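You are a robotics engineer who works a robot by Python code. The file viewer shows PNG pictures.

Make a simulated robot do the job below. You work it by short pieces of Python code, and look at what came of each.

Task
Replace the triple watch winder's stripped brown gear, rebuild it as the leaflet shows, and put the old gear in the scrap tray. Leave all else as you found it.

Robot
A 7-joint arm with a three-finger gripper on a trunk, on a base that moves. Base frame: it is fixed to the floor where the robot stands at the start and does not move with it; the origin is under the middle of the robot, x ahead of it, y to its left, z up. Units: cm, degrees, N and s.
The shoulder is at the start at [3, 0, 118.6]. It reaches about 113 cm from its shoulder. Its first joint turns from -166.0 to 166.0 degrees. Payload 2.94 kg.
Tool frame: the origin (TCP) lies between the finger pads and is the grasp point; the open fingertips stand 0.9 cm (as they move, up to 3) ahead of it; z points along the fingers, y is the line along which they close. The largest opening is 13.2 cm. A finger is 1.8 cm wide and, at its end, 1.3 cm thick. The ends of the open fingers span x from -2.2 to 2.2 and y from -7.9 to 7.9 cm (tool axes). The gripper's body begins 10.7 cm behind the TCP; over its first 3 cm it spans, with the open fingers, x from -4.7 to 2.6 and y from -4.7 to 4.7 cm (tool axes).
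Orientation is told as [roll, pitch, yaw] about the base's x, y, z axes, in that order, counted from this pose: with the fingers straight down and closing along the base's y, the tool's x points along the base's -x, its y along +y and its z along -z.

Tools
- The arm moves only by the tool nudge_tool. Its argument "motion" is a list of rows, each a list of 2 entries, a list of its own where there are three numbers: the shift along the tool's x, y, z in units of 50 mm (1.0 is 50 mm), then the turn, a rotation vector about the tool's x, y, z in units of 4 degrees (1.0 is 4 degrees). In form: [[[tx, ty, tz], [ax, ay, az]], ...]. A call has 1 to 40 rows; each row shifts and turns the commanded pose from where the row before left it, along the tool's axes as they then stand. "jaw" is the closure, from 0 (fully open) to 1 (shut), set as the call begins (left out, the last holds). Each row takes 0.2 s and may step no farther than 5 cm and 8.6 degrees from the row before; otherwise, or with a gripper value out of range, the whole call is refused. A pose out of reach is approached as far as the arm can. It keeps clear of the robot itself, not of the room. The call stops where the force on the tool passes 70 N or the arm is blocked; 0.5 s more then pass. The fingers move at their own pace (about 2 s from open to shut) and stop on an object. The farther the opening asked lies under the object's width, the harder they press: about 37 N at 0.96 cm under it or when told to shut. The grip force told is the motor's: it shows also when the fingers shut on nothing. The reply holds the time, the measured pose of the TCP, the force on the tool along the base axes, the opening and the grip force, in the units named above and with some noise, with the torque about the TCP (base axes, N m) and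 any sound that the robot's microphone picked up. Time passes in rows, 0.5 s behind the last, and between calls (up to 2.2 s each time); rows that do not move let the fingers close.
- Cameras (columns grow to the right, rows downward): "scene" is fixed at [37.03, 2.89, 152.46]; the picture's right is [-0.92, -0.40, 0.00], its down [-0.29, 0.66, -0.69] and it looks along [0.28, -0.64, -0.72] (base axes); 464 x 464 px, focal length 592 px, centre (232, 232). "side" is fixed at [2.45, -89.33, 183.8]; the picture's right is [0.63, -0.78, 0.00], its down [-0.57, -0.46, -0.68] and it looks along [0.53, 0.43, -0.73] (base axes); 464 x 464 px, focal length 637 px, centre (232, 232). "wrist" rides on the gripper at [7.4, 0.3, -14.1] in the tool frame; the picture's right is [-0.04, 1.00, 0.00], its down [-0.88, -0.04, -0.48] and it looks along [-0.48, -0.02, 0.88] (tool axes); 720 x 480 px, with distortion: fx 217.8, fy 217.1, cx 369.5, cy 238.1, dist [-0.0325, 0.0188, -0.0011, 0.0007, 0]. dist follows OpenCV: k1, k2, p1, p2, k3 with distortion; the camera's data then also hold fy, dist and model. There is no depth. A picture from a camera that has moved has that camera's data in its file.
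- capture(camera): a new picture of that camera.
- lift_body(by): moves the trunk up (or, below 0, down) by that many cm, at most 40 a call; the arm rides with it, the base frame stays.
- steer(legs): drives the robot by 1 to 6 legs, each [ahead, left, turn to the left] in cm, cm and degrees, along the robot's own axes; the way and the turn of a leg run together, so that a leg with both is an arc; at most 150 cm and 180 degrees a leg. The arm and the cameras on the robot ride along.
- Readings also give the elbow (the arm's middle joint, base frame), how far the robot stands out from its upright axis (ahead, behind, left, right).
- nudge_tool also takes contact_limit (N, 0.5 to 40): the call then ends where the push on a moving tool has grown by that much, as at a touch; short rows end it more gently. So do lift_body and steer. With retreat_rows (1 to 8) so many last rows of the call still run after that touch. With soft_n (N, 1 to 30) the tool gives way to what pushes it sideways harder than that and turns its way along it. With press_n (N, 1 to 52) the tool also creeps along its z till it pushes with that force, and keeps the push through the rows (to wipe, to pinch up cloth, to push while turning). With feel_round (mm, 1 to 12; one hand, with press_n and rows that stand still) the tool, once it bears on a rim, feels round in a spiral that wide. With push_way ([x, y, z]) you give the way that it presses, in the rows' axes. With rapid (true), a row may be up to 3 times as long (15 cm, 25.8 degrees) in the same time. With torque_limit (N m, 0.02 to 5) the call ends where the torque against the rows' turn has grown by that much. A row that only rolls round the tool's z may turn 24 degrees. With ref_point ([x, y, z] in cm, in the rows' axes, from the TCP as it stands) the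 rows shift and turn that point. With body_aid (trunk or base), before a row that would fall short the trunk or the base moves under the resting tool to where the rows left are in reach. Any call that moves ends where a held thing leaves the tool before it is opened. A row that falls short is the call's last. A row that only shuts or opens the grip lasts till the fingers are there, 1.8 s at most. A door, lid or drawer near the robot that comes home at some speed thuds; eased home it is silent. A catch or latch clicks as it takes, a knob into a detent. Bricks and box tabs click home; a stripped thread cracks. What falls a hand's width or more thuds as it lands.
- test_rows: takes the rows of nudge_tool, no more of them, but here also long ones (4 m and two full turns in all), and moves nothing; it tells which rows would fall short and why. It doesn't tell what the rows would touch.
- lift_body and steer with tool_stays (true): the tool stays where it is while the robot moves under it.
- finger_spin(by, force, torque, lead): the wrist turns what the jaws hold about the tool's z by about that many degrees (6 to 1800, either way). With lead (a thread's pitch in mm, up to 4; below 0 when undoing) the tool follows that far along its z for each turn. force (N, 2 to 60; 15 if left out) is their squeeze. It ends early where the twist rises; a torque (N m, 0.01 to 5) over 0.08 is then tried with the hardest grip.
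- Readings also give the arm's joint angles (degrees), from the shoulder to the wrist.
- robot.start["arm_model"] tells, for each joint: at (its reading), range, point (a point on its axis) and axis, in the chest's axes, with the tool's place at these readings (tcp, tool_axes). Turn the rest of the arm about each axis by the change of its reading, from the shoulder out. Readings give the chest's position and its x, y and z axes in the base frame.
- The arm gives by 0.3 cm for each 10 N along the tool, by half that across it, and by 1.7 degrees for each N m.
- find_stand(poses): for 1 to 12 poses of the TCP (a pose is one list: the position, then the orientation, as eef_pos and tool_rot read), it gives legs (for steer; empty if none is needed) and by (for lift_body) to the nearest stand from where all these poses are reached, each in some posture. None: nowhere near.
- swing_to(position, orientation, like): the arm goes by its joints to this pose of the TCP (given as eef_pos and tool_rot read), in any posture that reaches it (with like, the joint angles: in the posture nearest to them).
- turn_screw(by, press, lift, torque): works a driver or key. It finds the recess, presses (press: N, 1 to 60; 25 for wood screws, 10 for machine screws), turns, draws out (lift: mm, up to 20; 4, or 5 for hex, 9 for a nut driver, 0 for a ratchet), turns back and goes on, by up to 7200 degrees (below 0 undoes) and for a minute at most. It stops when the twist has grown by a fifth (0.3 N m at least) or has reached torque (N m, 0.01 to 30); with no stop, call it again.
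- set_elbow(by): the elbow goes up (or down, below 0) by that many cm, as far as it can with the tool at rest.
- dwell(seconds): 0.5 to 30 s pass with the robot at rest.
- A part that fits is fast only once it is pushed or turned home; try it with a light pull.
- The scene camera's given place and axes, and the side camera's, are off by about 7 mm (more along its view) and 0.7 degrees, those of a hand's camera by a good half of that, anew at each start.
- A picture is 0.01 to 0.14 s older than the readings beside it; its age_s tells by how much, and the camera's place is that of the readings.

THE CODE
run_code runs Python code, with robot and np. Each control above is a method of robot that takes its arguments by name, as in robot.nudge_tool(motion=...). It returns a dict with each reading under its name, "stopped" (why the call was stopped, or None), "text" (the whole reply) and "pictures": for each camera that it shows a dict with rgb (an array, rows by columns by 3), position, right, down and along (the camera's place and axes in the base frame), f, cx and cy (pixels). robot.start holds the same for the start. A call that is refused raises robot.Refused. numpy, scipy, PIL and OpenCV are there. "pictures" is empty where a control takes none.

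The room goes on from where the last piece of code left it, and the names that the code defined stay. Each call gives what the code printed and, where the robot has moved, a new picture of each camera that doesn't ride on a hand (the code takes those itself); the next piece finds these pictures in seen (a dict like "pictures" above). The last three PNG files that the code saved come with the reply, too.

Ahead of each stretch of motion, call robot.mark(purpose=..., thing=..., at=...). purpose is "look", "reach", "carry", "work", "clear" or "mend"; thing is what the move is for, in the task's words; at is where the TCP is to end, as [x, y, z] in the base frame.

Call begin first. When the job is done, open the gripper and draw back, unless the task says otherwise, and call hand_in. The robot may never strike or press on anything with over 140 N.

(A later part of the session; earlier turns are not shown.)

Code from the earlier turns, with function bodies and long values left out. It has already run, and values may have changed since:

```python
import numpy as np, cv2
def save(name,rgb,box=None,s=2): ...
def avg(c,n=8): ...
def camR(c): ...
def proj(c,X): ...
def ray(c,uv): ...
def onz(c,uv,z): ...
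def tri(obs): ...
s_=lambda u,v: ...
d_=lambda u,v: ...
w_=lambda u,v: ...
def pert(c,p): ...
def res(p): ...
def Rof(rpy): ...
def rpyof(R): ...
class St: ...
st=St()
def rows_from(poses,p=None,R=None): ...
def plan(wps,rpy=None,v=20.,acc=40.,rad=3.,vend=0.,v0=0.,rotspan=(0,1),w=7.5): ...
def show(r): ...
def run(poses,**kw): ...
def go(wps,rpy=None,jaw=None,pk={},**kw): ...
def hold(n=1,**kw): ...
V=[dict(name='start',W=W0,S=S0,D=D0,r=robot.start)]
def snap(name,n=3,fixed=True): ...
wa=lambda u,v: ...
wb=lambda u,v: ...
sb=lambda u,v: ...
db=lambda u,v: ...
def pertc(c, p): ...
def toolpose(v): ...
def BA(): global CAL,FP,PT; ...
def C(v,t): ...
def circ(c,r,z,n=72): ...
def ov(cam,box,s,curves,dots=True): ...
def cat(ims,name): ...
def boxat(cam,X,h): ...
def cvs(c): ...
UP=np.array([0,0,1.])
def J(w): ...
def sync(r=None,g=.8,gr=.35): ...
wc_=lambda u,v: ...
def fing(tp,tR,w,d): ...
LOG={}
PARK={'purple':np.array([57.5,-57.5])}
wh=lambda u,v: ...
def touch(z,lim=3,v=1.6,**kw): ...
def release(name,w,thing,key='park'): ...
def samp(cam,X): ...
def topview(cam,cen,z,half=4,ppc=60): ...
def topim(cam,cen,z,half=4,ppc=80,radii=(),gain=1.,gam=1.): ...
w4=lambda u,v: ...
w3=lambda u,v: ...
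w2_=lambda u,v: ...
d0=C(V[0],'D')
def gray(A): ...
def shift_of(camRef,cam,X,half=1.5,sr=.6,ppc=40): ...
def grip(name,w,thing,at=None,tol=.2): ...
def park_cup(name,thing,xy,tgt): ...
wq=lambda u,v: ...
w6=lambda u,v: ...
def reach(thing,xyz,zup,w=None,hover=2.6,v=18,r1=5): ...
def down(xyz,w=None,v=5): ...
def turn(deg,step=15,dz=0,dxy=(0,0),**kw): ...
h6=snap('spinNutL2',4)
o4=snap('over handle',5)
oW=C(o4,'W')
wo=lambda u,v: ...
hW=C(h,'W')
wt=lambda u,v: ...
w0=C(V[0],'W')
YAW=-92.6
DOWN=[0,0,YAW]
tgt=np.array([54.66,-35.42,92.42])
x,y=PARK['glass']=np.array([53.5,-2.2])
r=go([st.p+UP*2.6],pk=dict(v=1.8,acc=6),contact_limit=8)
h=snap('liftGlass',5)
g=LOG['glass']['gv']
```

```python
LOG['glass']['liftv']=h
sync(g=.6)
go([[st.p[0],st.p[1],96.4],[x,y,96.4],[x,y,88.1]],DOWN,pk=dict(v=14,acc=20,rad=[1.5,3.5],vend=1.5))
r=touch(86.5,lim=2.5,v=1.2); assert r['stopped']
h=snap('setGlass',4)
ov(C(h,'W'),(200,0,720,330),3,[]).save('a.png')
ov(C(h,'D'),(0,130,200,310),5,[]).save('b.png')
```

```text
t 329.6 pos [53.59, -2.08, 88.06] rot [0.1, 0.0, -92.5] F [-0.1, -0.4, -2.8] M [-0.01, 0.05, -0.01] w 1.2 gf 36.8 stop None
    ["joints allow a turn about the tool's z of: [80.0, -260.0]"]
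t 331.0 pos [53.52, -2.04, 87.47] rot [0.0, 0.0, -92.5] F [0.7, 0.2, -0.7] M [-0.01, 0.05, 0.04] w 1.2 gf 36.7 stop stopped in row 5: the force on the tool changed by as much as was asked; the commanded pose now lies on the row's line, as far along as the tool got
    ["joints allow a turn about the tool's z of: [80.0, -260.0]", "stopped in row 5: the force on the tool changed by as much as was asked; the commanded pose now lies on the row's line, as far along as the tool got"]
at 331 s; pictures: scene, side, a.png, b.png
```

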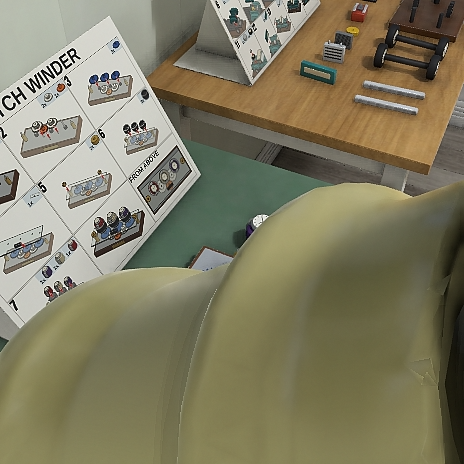

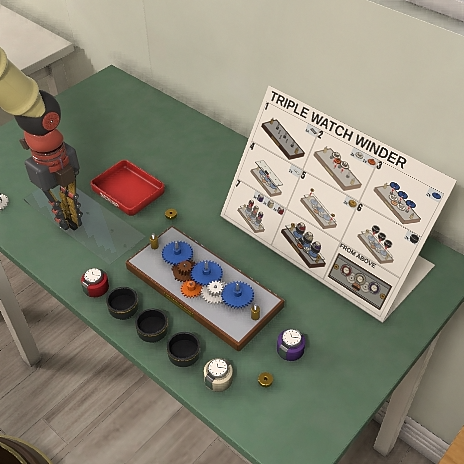

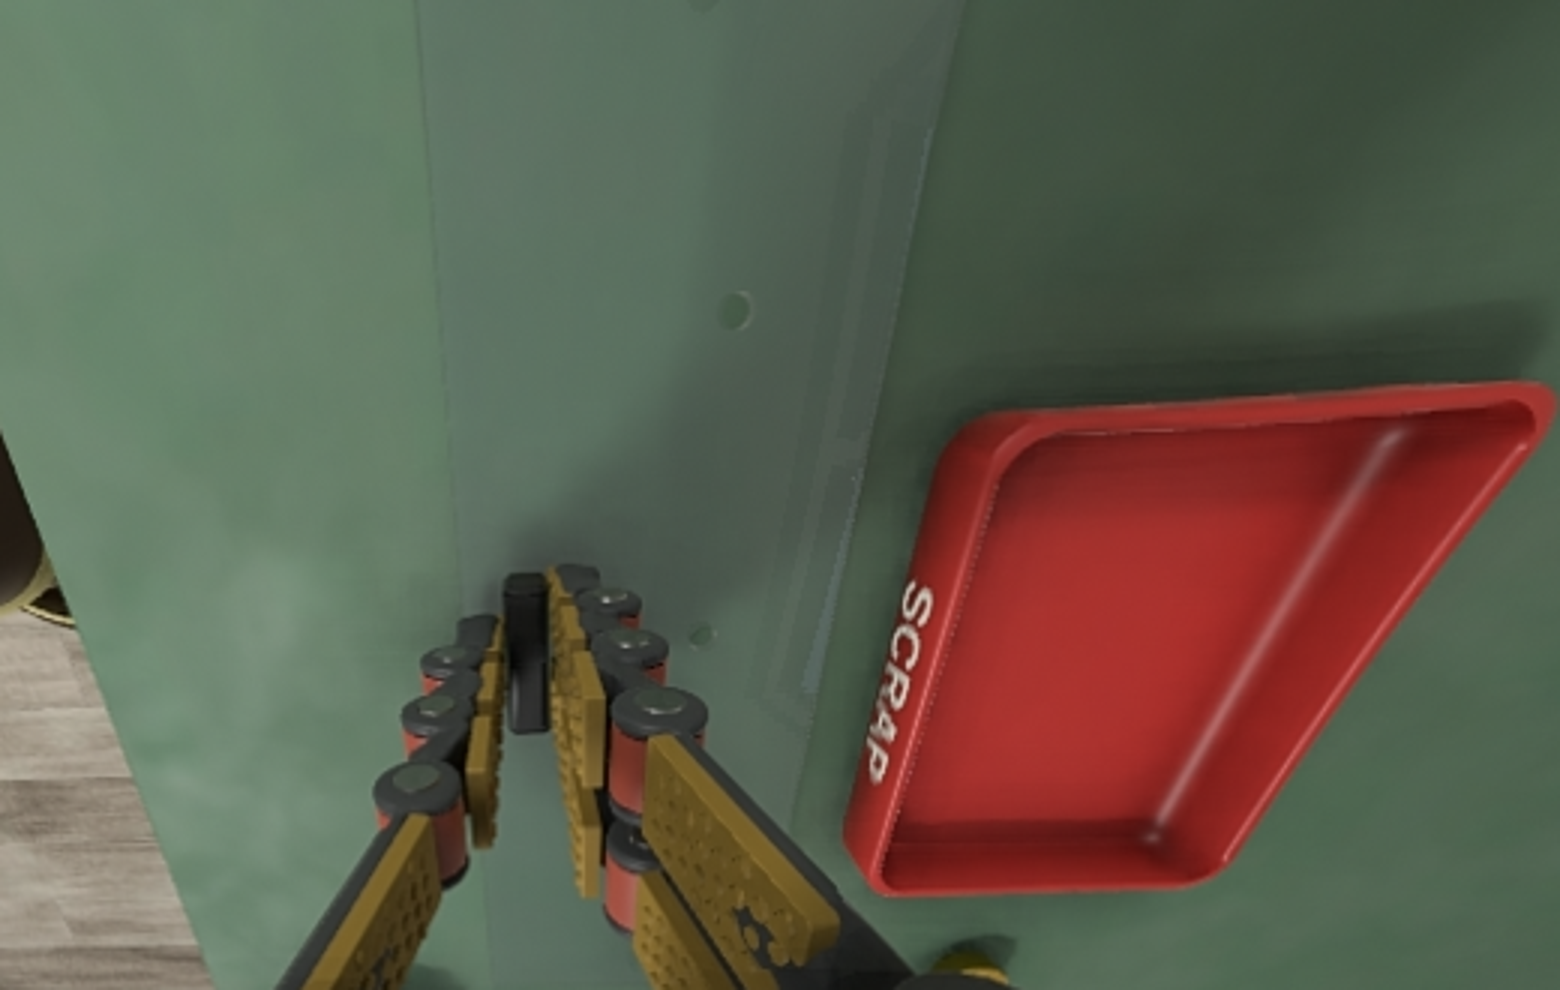

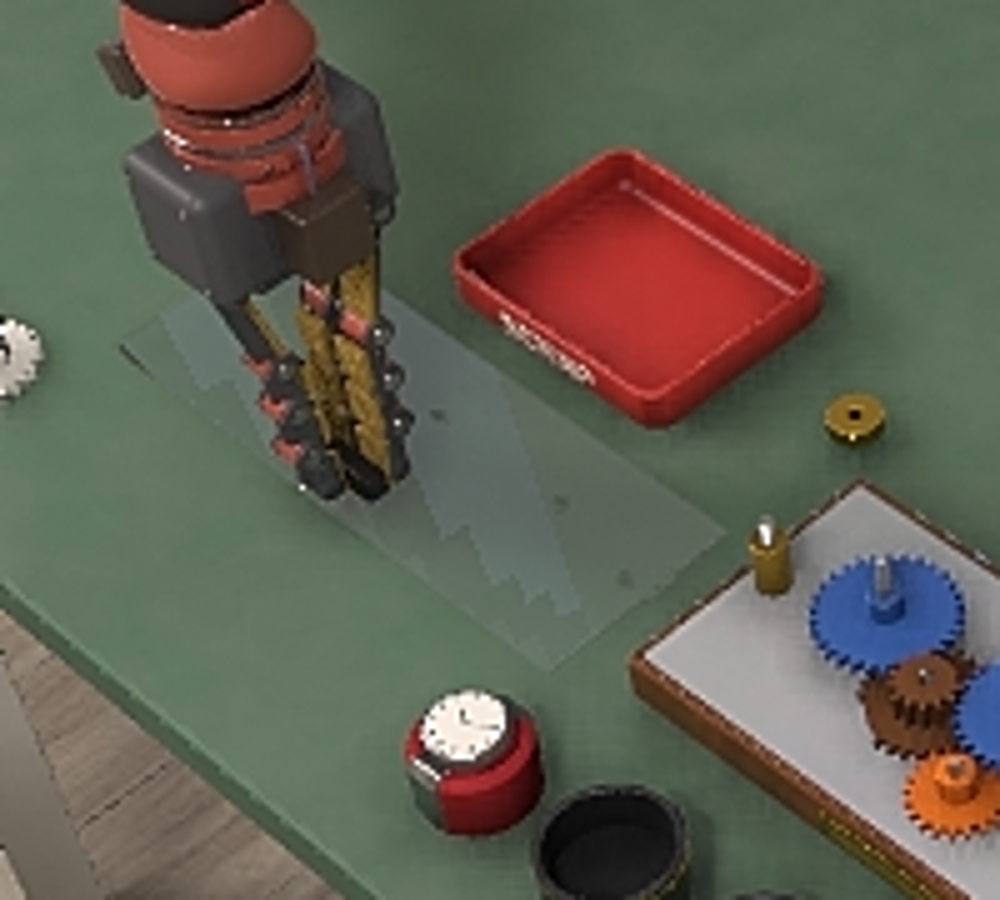

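```python
release('glass',3.2,'glass cover'); LOG['glass']['relv']=snap('relGlass')
SH={'L':np.array([60.0,-27.72,0]),'M':np.array([59.65,-35.72,0]),'R':np.array([59.3,-43.71,0])}
tgt=SH['L']+UP*91.0
o5=reach('left blue gear',tgt,95.6,hover=3.6)
o5=snap('over blueL',8)
ov(C(o5,'W'),(290,80,470,290),6,[]).save('a.png')
cat([ov(C(o5,'S'),(115,300,245,430),7,[]),ov(C(o5,'D'),(150,225,260,320),8,[])],'b.png')
```

```text
t 332.0 pos [53.61, -2.15, 87.36] rot [0.0, 0.0, -92.5] F [-0.1, -0.5, 0.0] M [0.0, 0.01, -0.03] w 3.1 gf 0.1 stop None
    ['mean force: [-0.06, 0.01, -0.77]', "joints allow a turn about the tool's z of: [80.0, -260.0]"]
t 335.5 pos [60.03, -27.83, 94.59] rot [0.0, 0.0, -92.5] F [-0.6, -0.1, -0.7] M [0.01, 0.02, 0.0] w 3.1 gf 0.0 stop None
    ["joints allow a turn about the tool's z of: [100.0, -230.0]"]
at 336 s; pictures: scene, side, a.png, b.png
```

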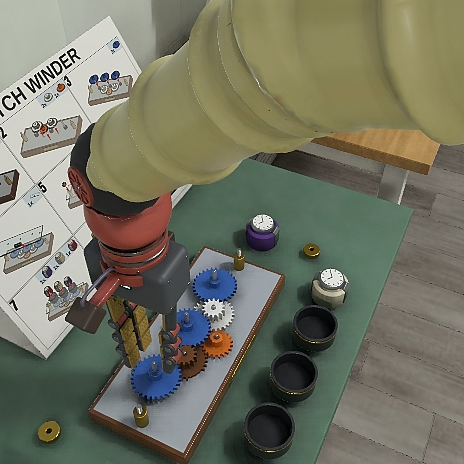

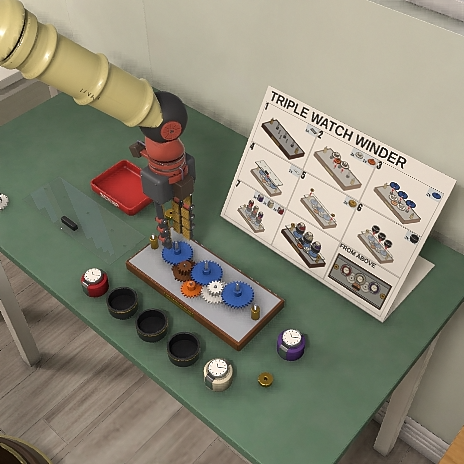

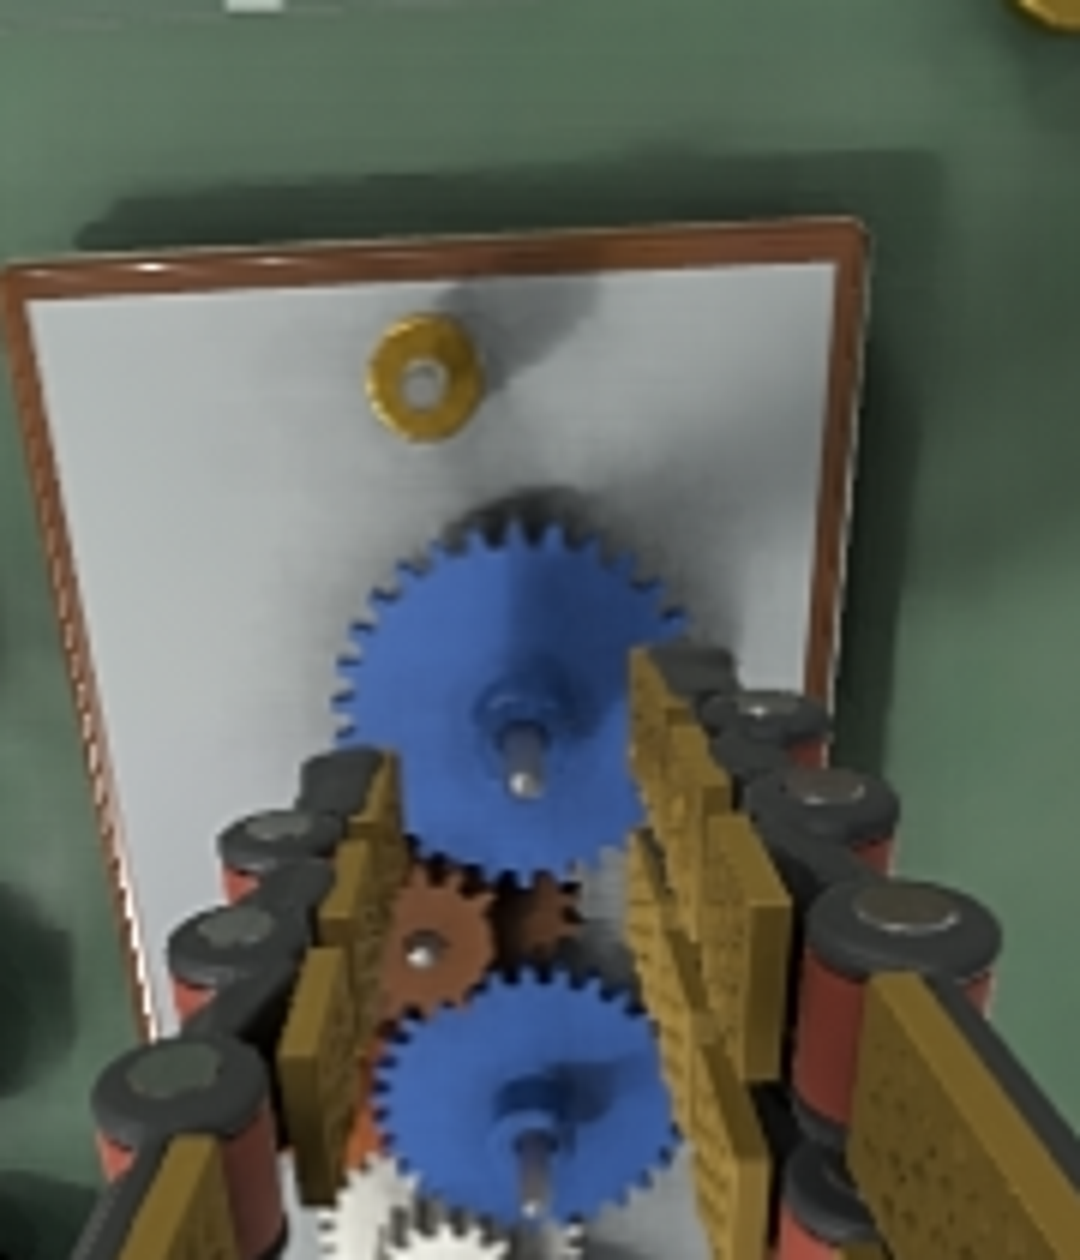

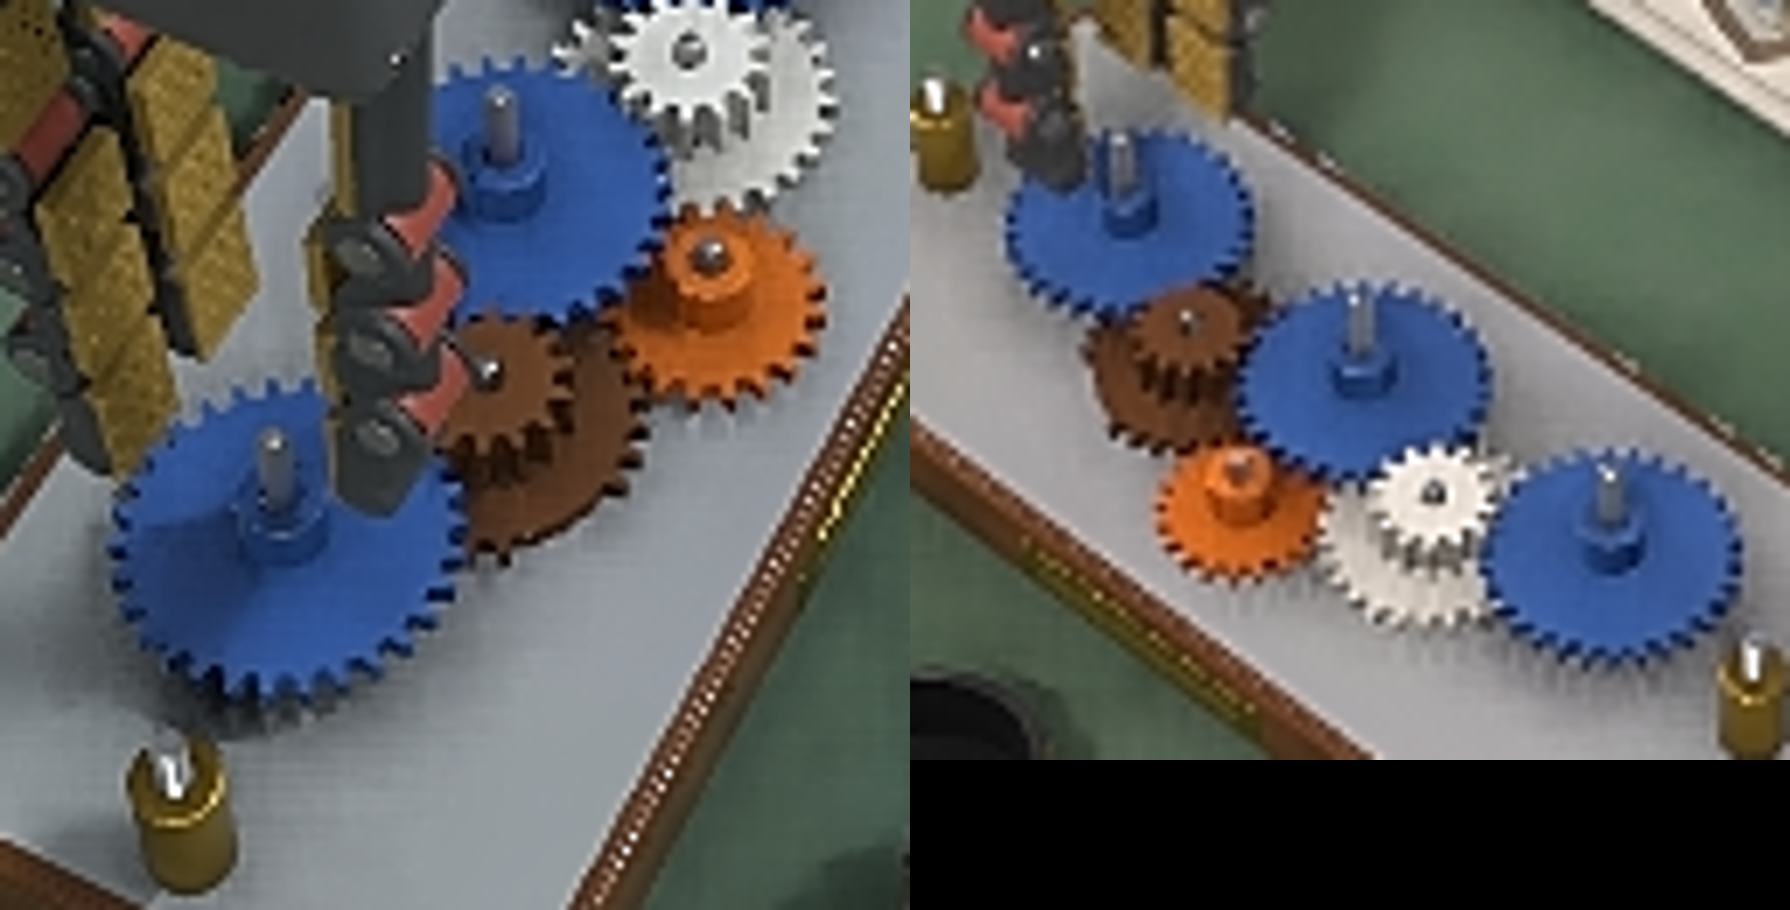

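```python
oW=C(o5,'W'); oS=C(o5,'S'); oD=C(o5,'D')
def mask(cam,kind):
    im=cam['rgb'].astype(float); R_,G_,B_=im[...,0],im[...,1],im[...,2]
    m={'blue':(B_-R_)/(B_+R_+20)}[kind]
    d=dict(cam); d['rgb']=np.repeat(np.clip(m*500,0,255).astype(np.uint8)[...,None],3,2); return d
c=SH['L']
cv=[circ(c,3.06,87.9),circ(c,.75,88.6),circ(c,.75,87.9),circ(c,.25,90.4,12)]
pl=np.array([58.0,-31.62,0])
cv+= [circ(pl,1.5,88.3),circ(pl,2.65,86.9)]
cM=SH['M']; cv+=[circ(cM,3.06,87.9)]
ov(oS,(125,335,215,410),14,cv).save('a.png')
cat([ov(oW,(335,155,415,275),9,cv),ov(C(LOG['cupL']['parkv'],'W'),(470,160,640,330),6,cv)],'b.png')
```

```text
at 336 s; pictures: a.png, b.png
```

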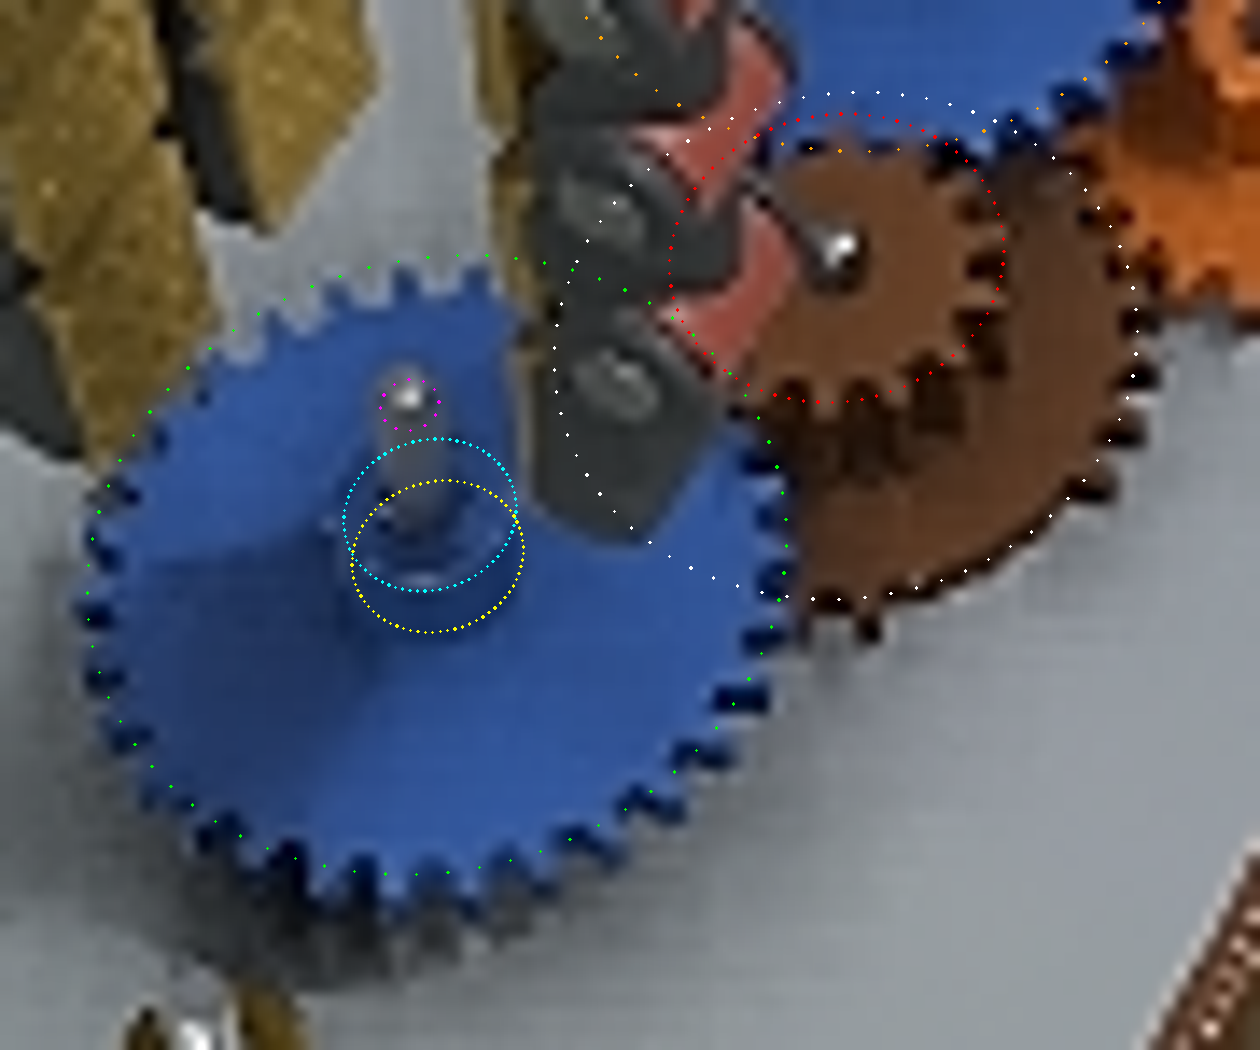

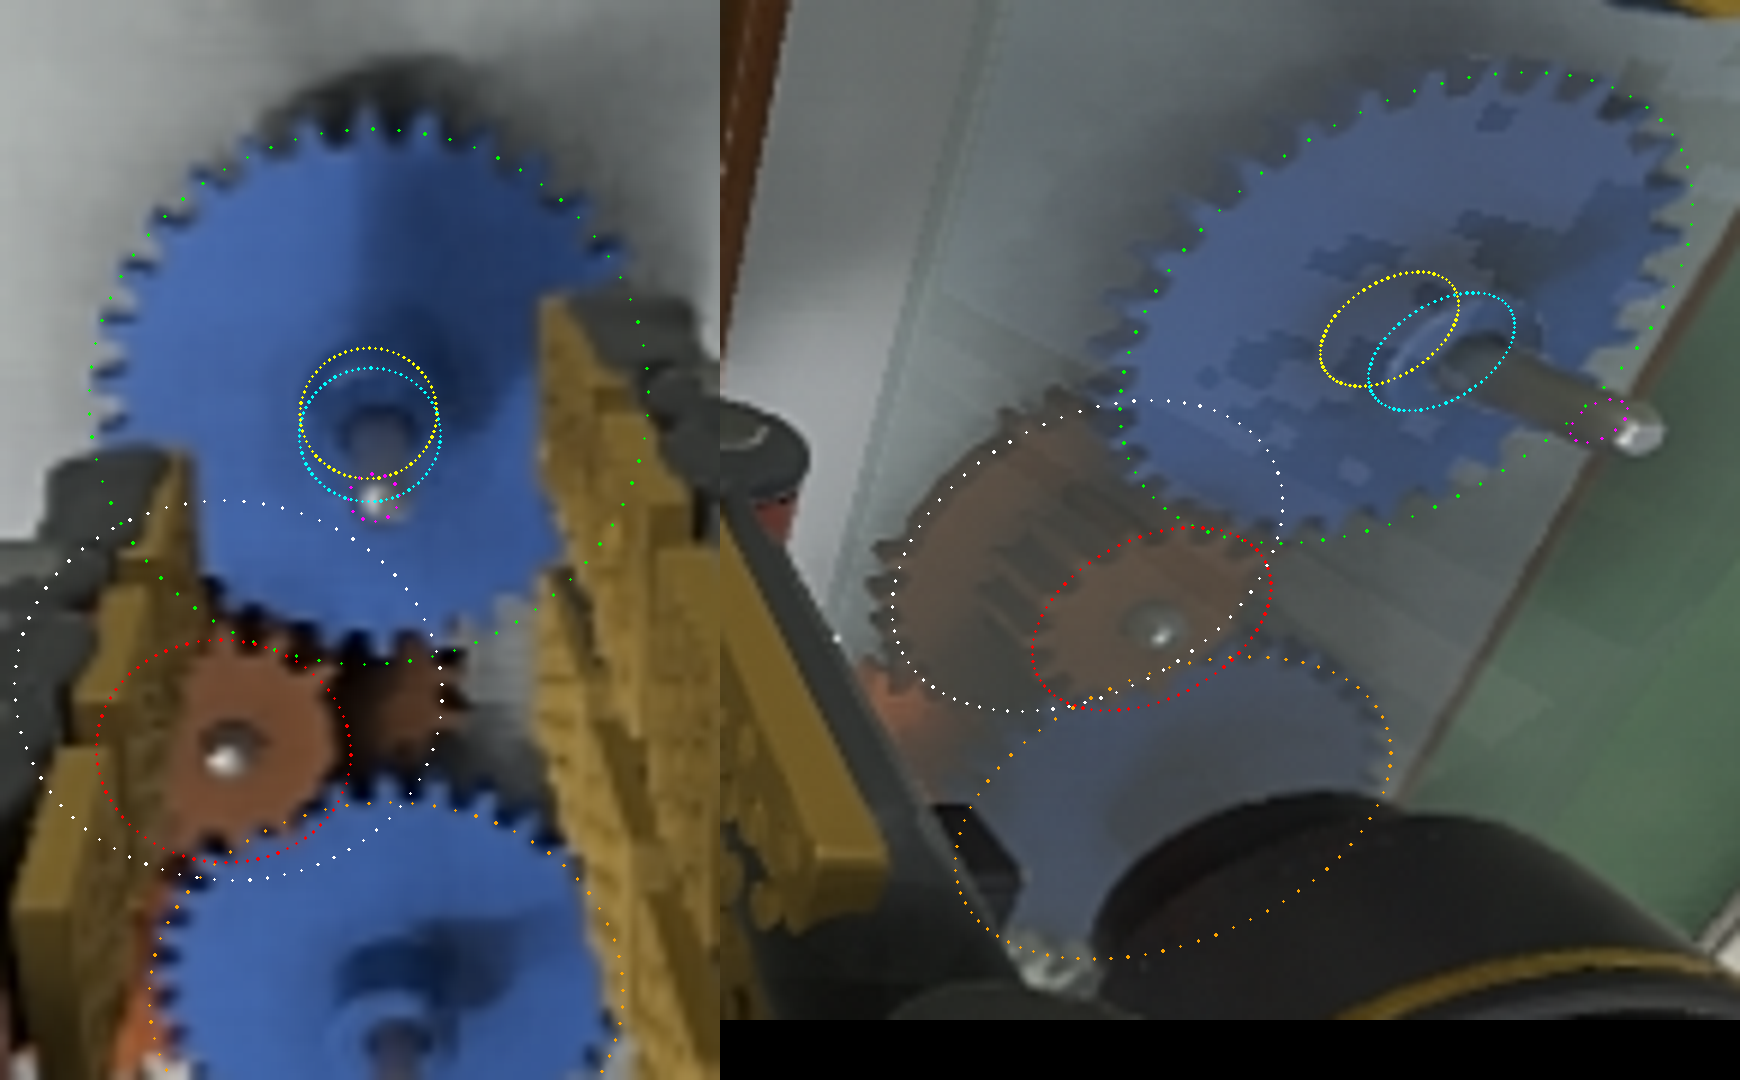

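```python
SH['L']=np.array([60.01,-27.68,0]); SH['M']=np.array([59.66,-35.67,0]); SH['R']=np.array([59.31,-43.66,0])
tgt=SH['L']+UP*90.98+np.array([-.08,0,0])
go([tgt],DOWN,jaw=J(2.7),pk=dict(v=4,acc=8))
r=grip('blueL',0.5,'left blue gear',tgt,tol=.15); assert 1.0<r['grip_width']<1.8
x,y=PARK['blueL']=np.array([45.6,-10.8])
robot.mark(purpose='carry',thing='left blue gear',at=[x,y,87.5])
r=go([st.p+UP*4.0],pk=dict(v=2.4,acc=8),contact_limit=9)
h=snap('liftBlueL',5); g=LOG['blueL']['gv']
cat([ov(C(g,'W'),(300,120,460,300),5,[]),ov(C(h,'W'),(300,120,460,300),5,[])],'a.png')
cat([ov(C(g,'S'),(115,300,245,430),6,[]),ov(C(h,'S'),(115,300,245,430),6,[])],'b.png')
```

```text
t 337.5 pos [59.87, -27.65, 90.96] rot [0.1, -0.3, -92.4] F [-0.6, -0.6, -0.2] M [-0.02, 0.02, 0.0] w 2.65 gf 0.1 stop None
    ["joints allow a turn about the tool's z of: [100.0, -230.0]"]
t 338.7 pos [59.9, -27.67, 91.07] rot [0.0, -0.3, -92.4] F [-0.4, -0.3, 0.8] M [0.01, 0.02, 0.01] w 1.44 gf 31.5 stop None
    ['mean force: [-0.03, 0.1, 0.14]', "joints allow a turn about the tool's z of: [100.0, -230.0]"]
t 341.0 pos [59.79, -27.62, 94.85] rot [0.0, -0.2, -92.4] F [-0.1, 0.5, 0.6] M [-0.04, 0.02, 0.0] w 1.44 gf 30.8 stop None
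    ["joints allow a turn about the tool's z of: [100.0, -230.0]"]
at 341 s; pictures: scene, side, a.png, b.png
```

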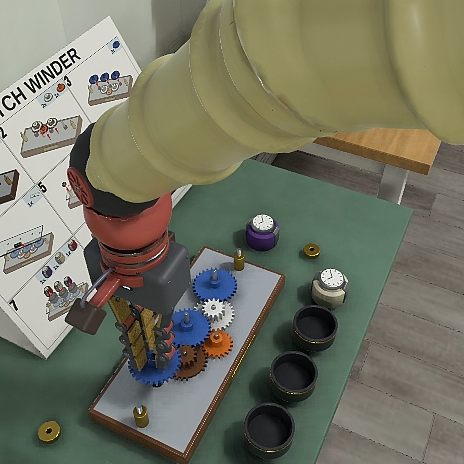

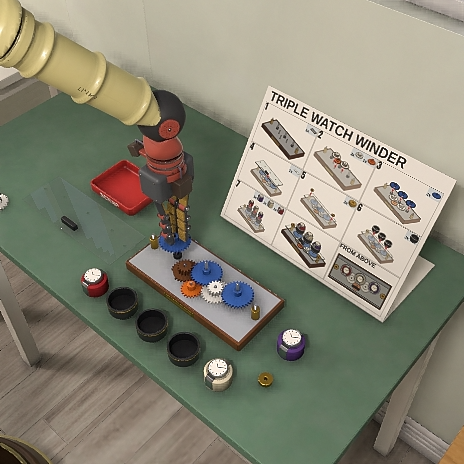

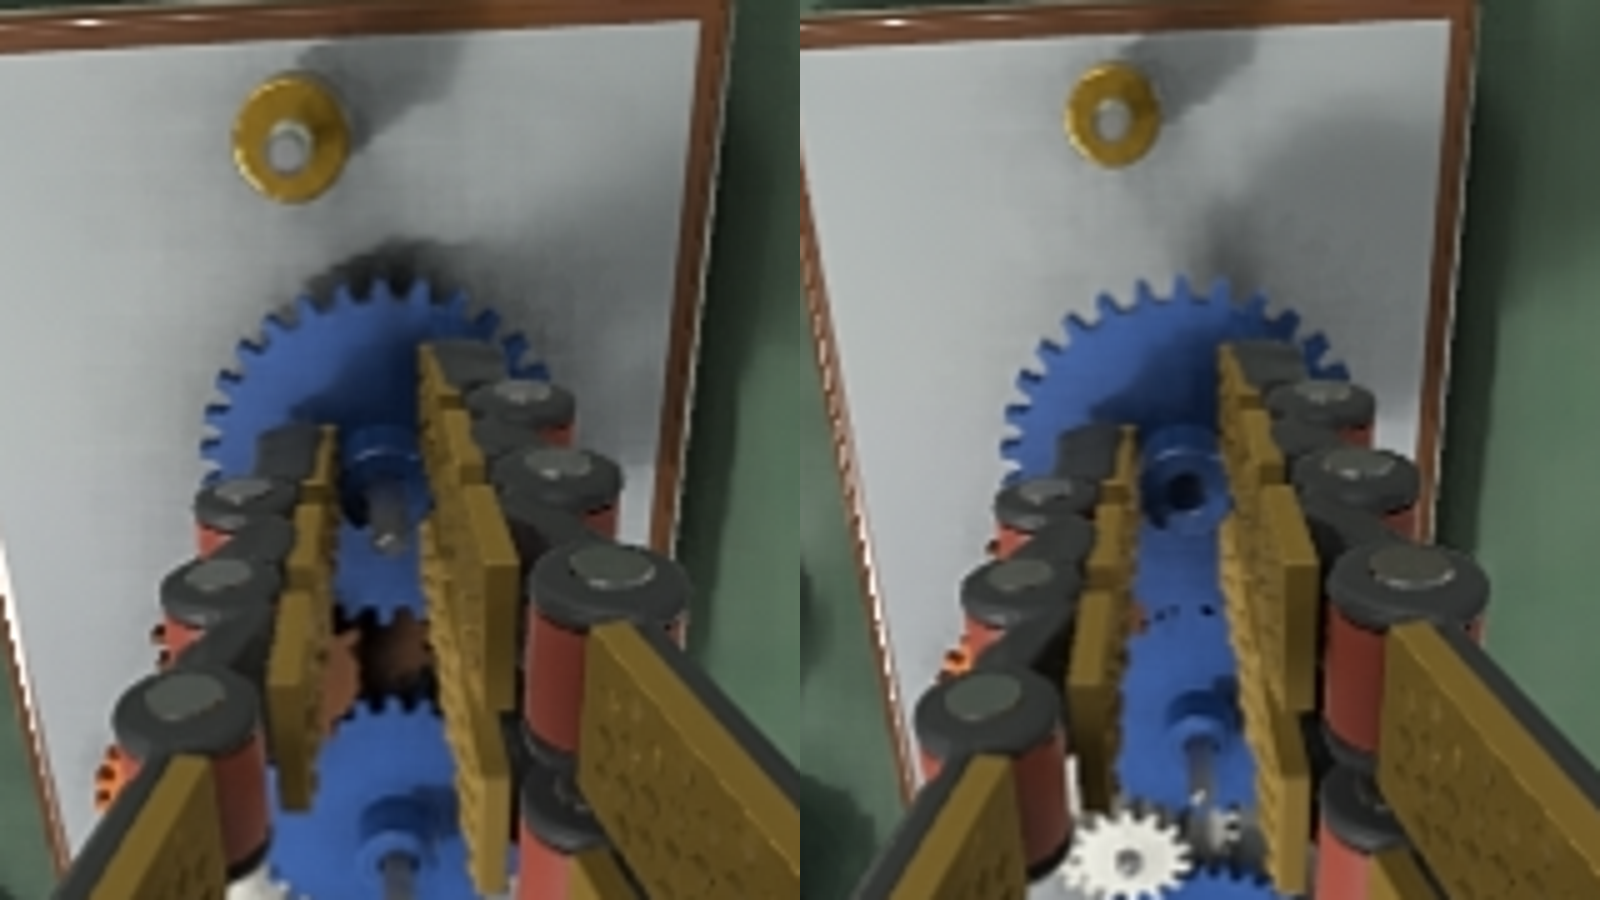

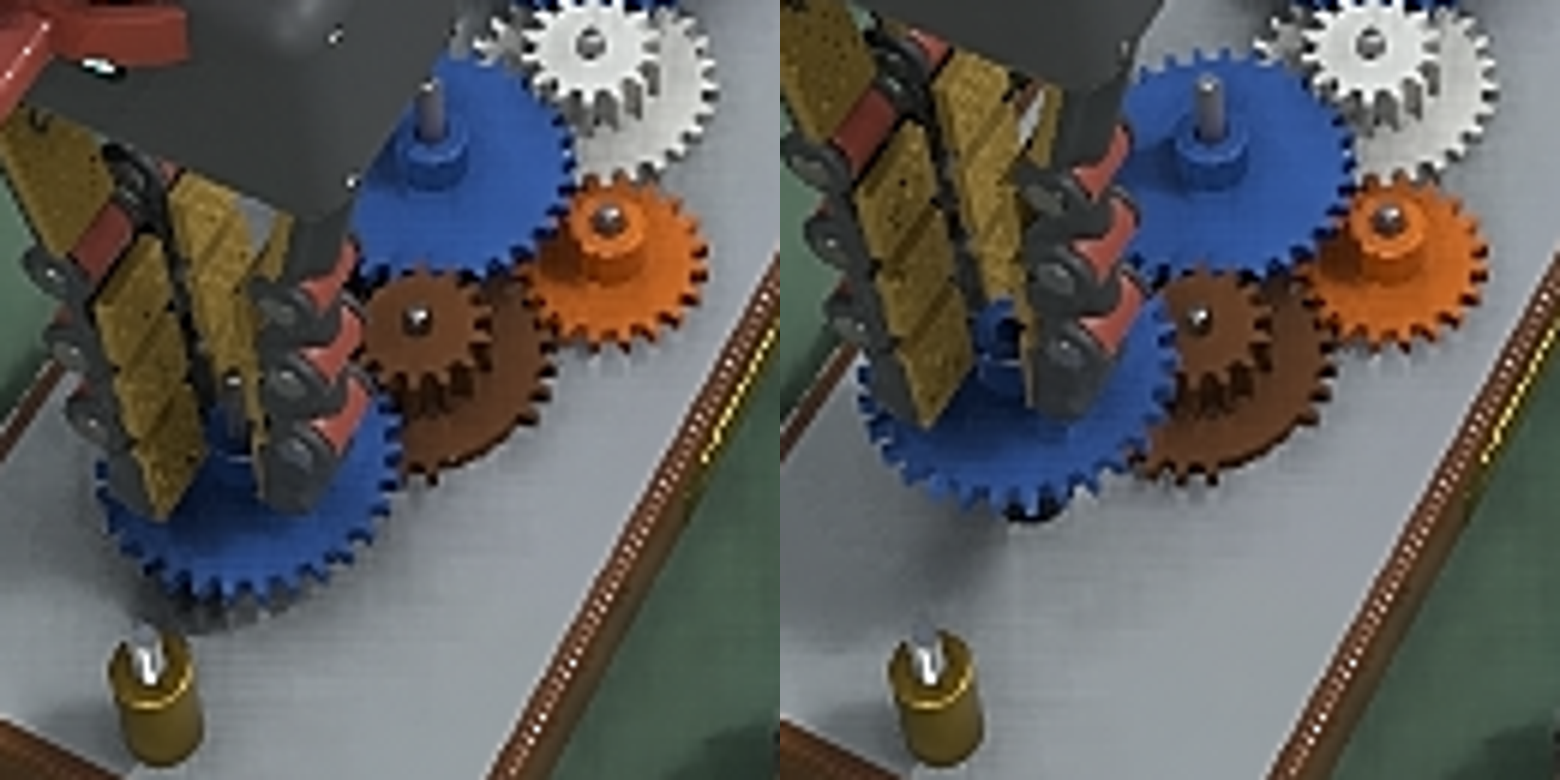

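```python
LOG['blueL']['liftv']=h
go([[st.p[0],st.p[1],96.8],[x,y,96.2],[x,y,88.4]],DOWN,pk=dict(v=16,acc=30,rad=[1.5,4],vend=1.5))
r=touch(86.6,lim=2.5,v=1.3); assert r['stopped']
release('blueL',2.7,'left blue gear'); LOG['blueL']['relv']=hb=snap('relBlueL')
tgt=SH['M']+UP*90.98+np.array([-.08,0,0])
o6=reach('middle blue gear',tgt,95.6,hover=3.6)
o6=snap('over blueM',6)
ov(C(o6,'W'),(290,60,470,290),6,[circ(SH['M'],3.06,87.75),circ(SH['M'],.75,88.72,24),circ(SH['L'],.25,90.7,12)]).save('a.png')
ov(C(hb,'W'),(260,0,560,300),4,[]).save('b.png')
```

```text
t 343.9 pos [45.55, -10.71, 88.3] rot [0.0, 0.0, -92.5] F [-0.5, -0.6, 0.2] M [-0.03, -0.05, -0.01] w 1.44 gf 31.0 stop None
    ["joints allow a turn about the tool's z of: [90.0, -250.0]"]
t 345.3 pos [45.71, -10.72, 87.48] rot [0.0, 0.0, -92.5] F [0.0, 0.4, -0.6] M [0.0, 0.0, -0.01] w 1.44 gf 30.9 stop stopped in row 5: the force on the tool changed by as much as was asked; the commanded pose now lies on the row's line, as far along as the tool got
    ["joints allow a turn about the tool's z of: [90.0, -250.0]", "stopped in row 5: the force on the tool changed by as much as was asked; the commanded pose now lies on the row's line, as far along as the tool got"]
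t 346.0 pos [45.57, -10.69, 87.62] rot [0.0, 0.0, -92.5] F [0.5, -0.3, 0.0] M [0.02, 0.01, 0.02] w 2.71 gf 0.0 stop None
    ['mean force: [-0.23, 0.17, 0.21]', "joints allow a turn about the tool's z of: [90.0, -250.0]"]
t 349.3 pos [59.77, -35.74, 94.48] rot [0.0, 0.1, -92.5] F [-0.6, 0.5, -0.6] M [0.01, 0.0, 0.02] w 2.71 gf 0.0 stop None
    ["joints allow a turn about the tool's z of: [110.0, -230.0]"]
at 349 s; pictures: scene, side, a.png, b.png
```

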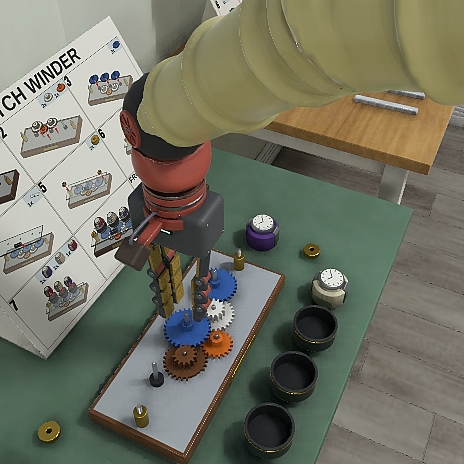

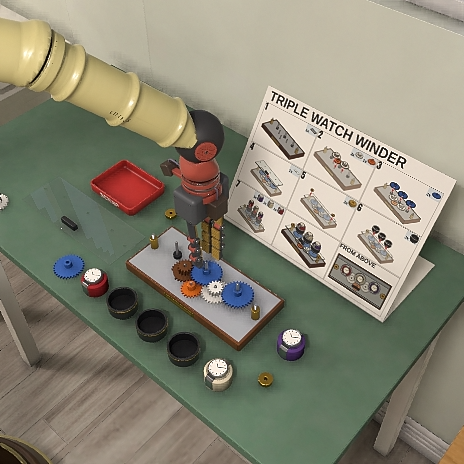

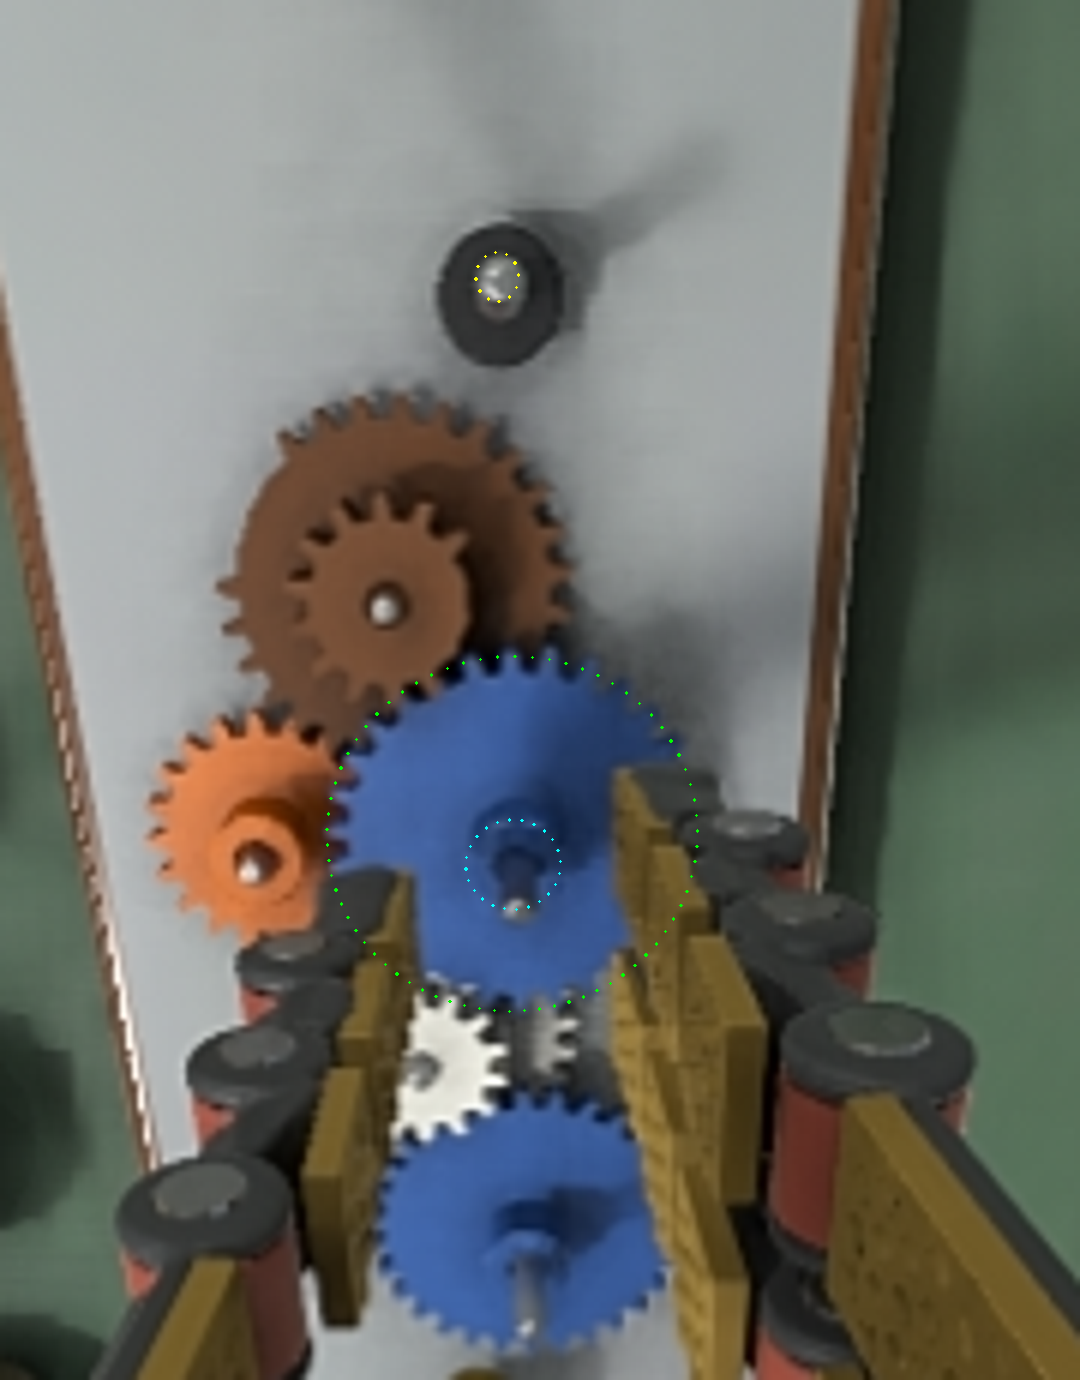

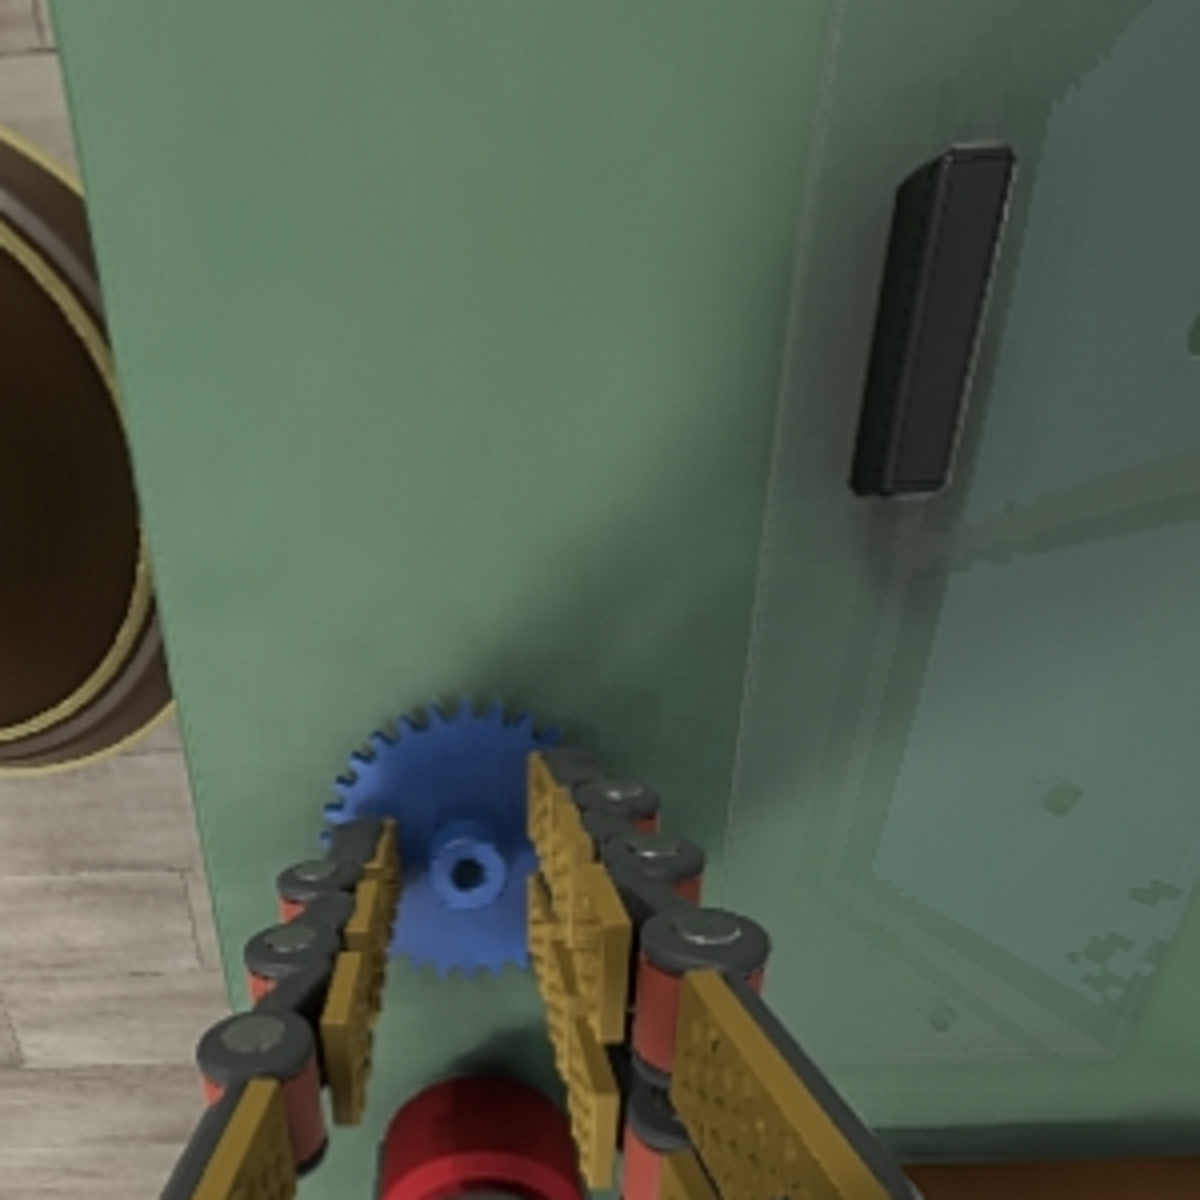

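```python
tgt=np.array([59.58,-35.63,91.0])
go([tgt],DOWN,pk=dict(v=4,acc=8))
r=grip('blueM',0.5,'middle blue gear',tgt,tol=.15); assert 1.0<r['grip_width']<1.8
x,y=PARK['blueM']=np.array([45.9,-3.0])
robot.mark(purpose='carry',thing='middle blue gear',at=[x,y,87.5])
r=go([st.p+UP*4.0],pk=dict(v=2.4,acc=8,vend=2),contact_limit=9); assert not r['stopped']
LOG['blueM']['liftv']=h=snap('liftBlueM',3)
go([[st.p[0],st.p[1],96.8],[x,y,96.2],[x,y,88.3]],DOWN,pk=dict(v=18,acc=30,rad=[1.5,4],vend=1.5))
r=touch(86.6,lim=2.5,v=1.3); assert r['stopped']
release('blueM',2.7,'middle blue gear'); LOG['blueM']['relv']=hb=snap('relBlueM')
tgt=np.array([58.0,-31.6,90.1])
o7=reach('brown gear',tgt,95.6,hover=4.3)
o7=snap('over brown',8)
ov(C(o7,'W'),(290,100,470,290),6,[]).save('a.png')
cat([ov(C(o7,'S'),(135,280,255,400),8,[]),ov(C(o7,'D'),(150,225,260,320),8,[])],'b.png')
ov(C(hb,'W'),(260,0,560,300),3,[]).save('c.png')
```

```text
t 351.0 pos [59.19, -35.69, 91.08] rot [0.0, 0.1, -92.5] F [-0.1, 0.0, -0.5] M [0.0, 0.01, 0.02] w 2.71 gf 0.1 stop None
    ["joints allow a turn about the tool's z of: [110.0, -230.0]"]
t 351.9 pos [59.73, -35.74, 91.06] rot [0.0, 0.1, -92.5] F [3.2, -1.3, 0.6] M [0.01, -0.06, 0.03] w 1.43 gf 22.2 stop None
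    ['mean force: [1.46, -0.28, -0.08]', "joints allow a turn about the tool's z of: [110.0, -230.0]"]
t 354.6 pos [59.52, -35.69, 94.89] rot [0.0, 0.0, -92.5] F [0.3, 1.5, -0.8] M [-0.02, -0.03, -0.01] w 1.43 gf 31.9 stop None
    ["joints allow a turn about the tool's z of: [110.0, -230.0]"]
t 358.6 pos [45.98, -2.98, 88.12] rot [0.1, -0.1, -92.5] F [0.3, -0.9, 0.9] M [-0.02, 0.01, -0.01] w 1.43 gf 32.9 stop None
    ["joints allow a turn about the tool's z of: [80.0, -260.0]"]
t 359.8 pos [45.86, -2.93, 87.59] rot [0.0, -0.1, -92.5] F [0.1, -0.4, -1.0] M [-0.03, 0.05, 0.02] w 1.43 gf 32.9 stop stopped in row 4: the force on the tool changed by as much as was asked; the commanded pose now lies on the row's line, as far along as the tool got
    ["joints allow a turn about the tool's z of: [80.0, -260.0]", "stopped in row 4: the force on the tool changed by as much as was asked; the commanded pose now lies on the row's line, as far along as the tool got"]
t 361.0 pos [45.85, -2.91, 87.55] rot [0.0, -0.1, -92.5] F [-0.3, 0.0, 0.8] M [-0.01, -0.01, 0.0] w 2.71 gf 0.1 stop None
    ['mean force: [0.04, 0.13, 0.28]', "joints allow a turn about the tool's z of: [80.0, -260.0]"]
t 364.8 pos [58.13, -31.44, 94.54] rot [0.0, -0.1, -92.5] F [0.1, 0.9, 0.3] M [-0.04, -0.01, 0.02] w 2.71 gf 0.1 stop None
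    ["joints allow a turn about the tool's z of: [110.0, -230.0]"]
at 365 s; pictures: scene, side, a.png, b.png, c.png
```

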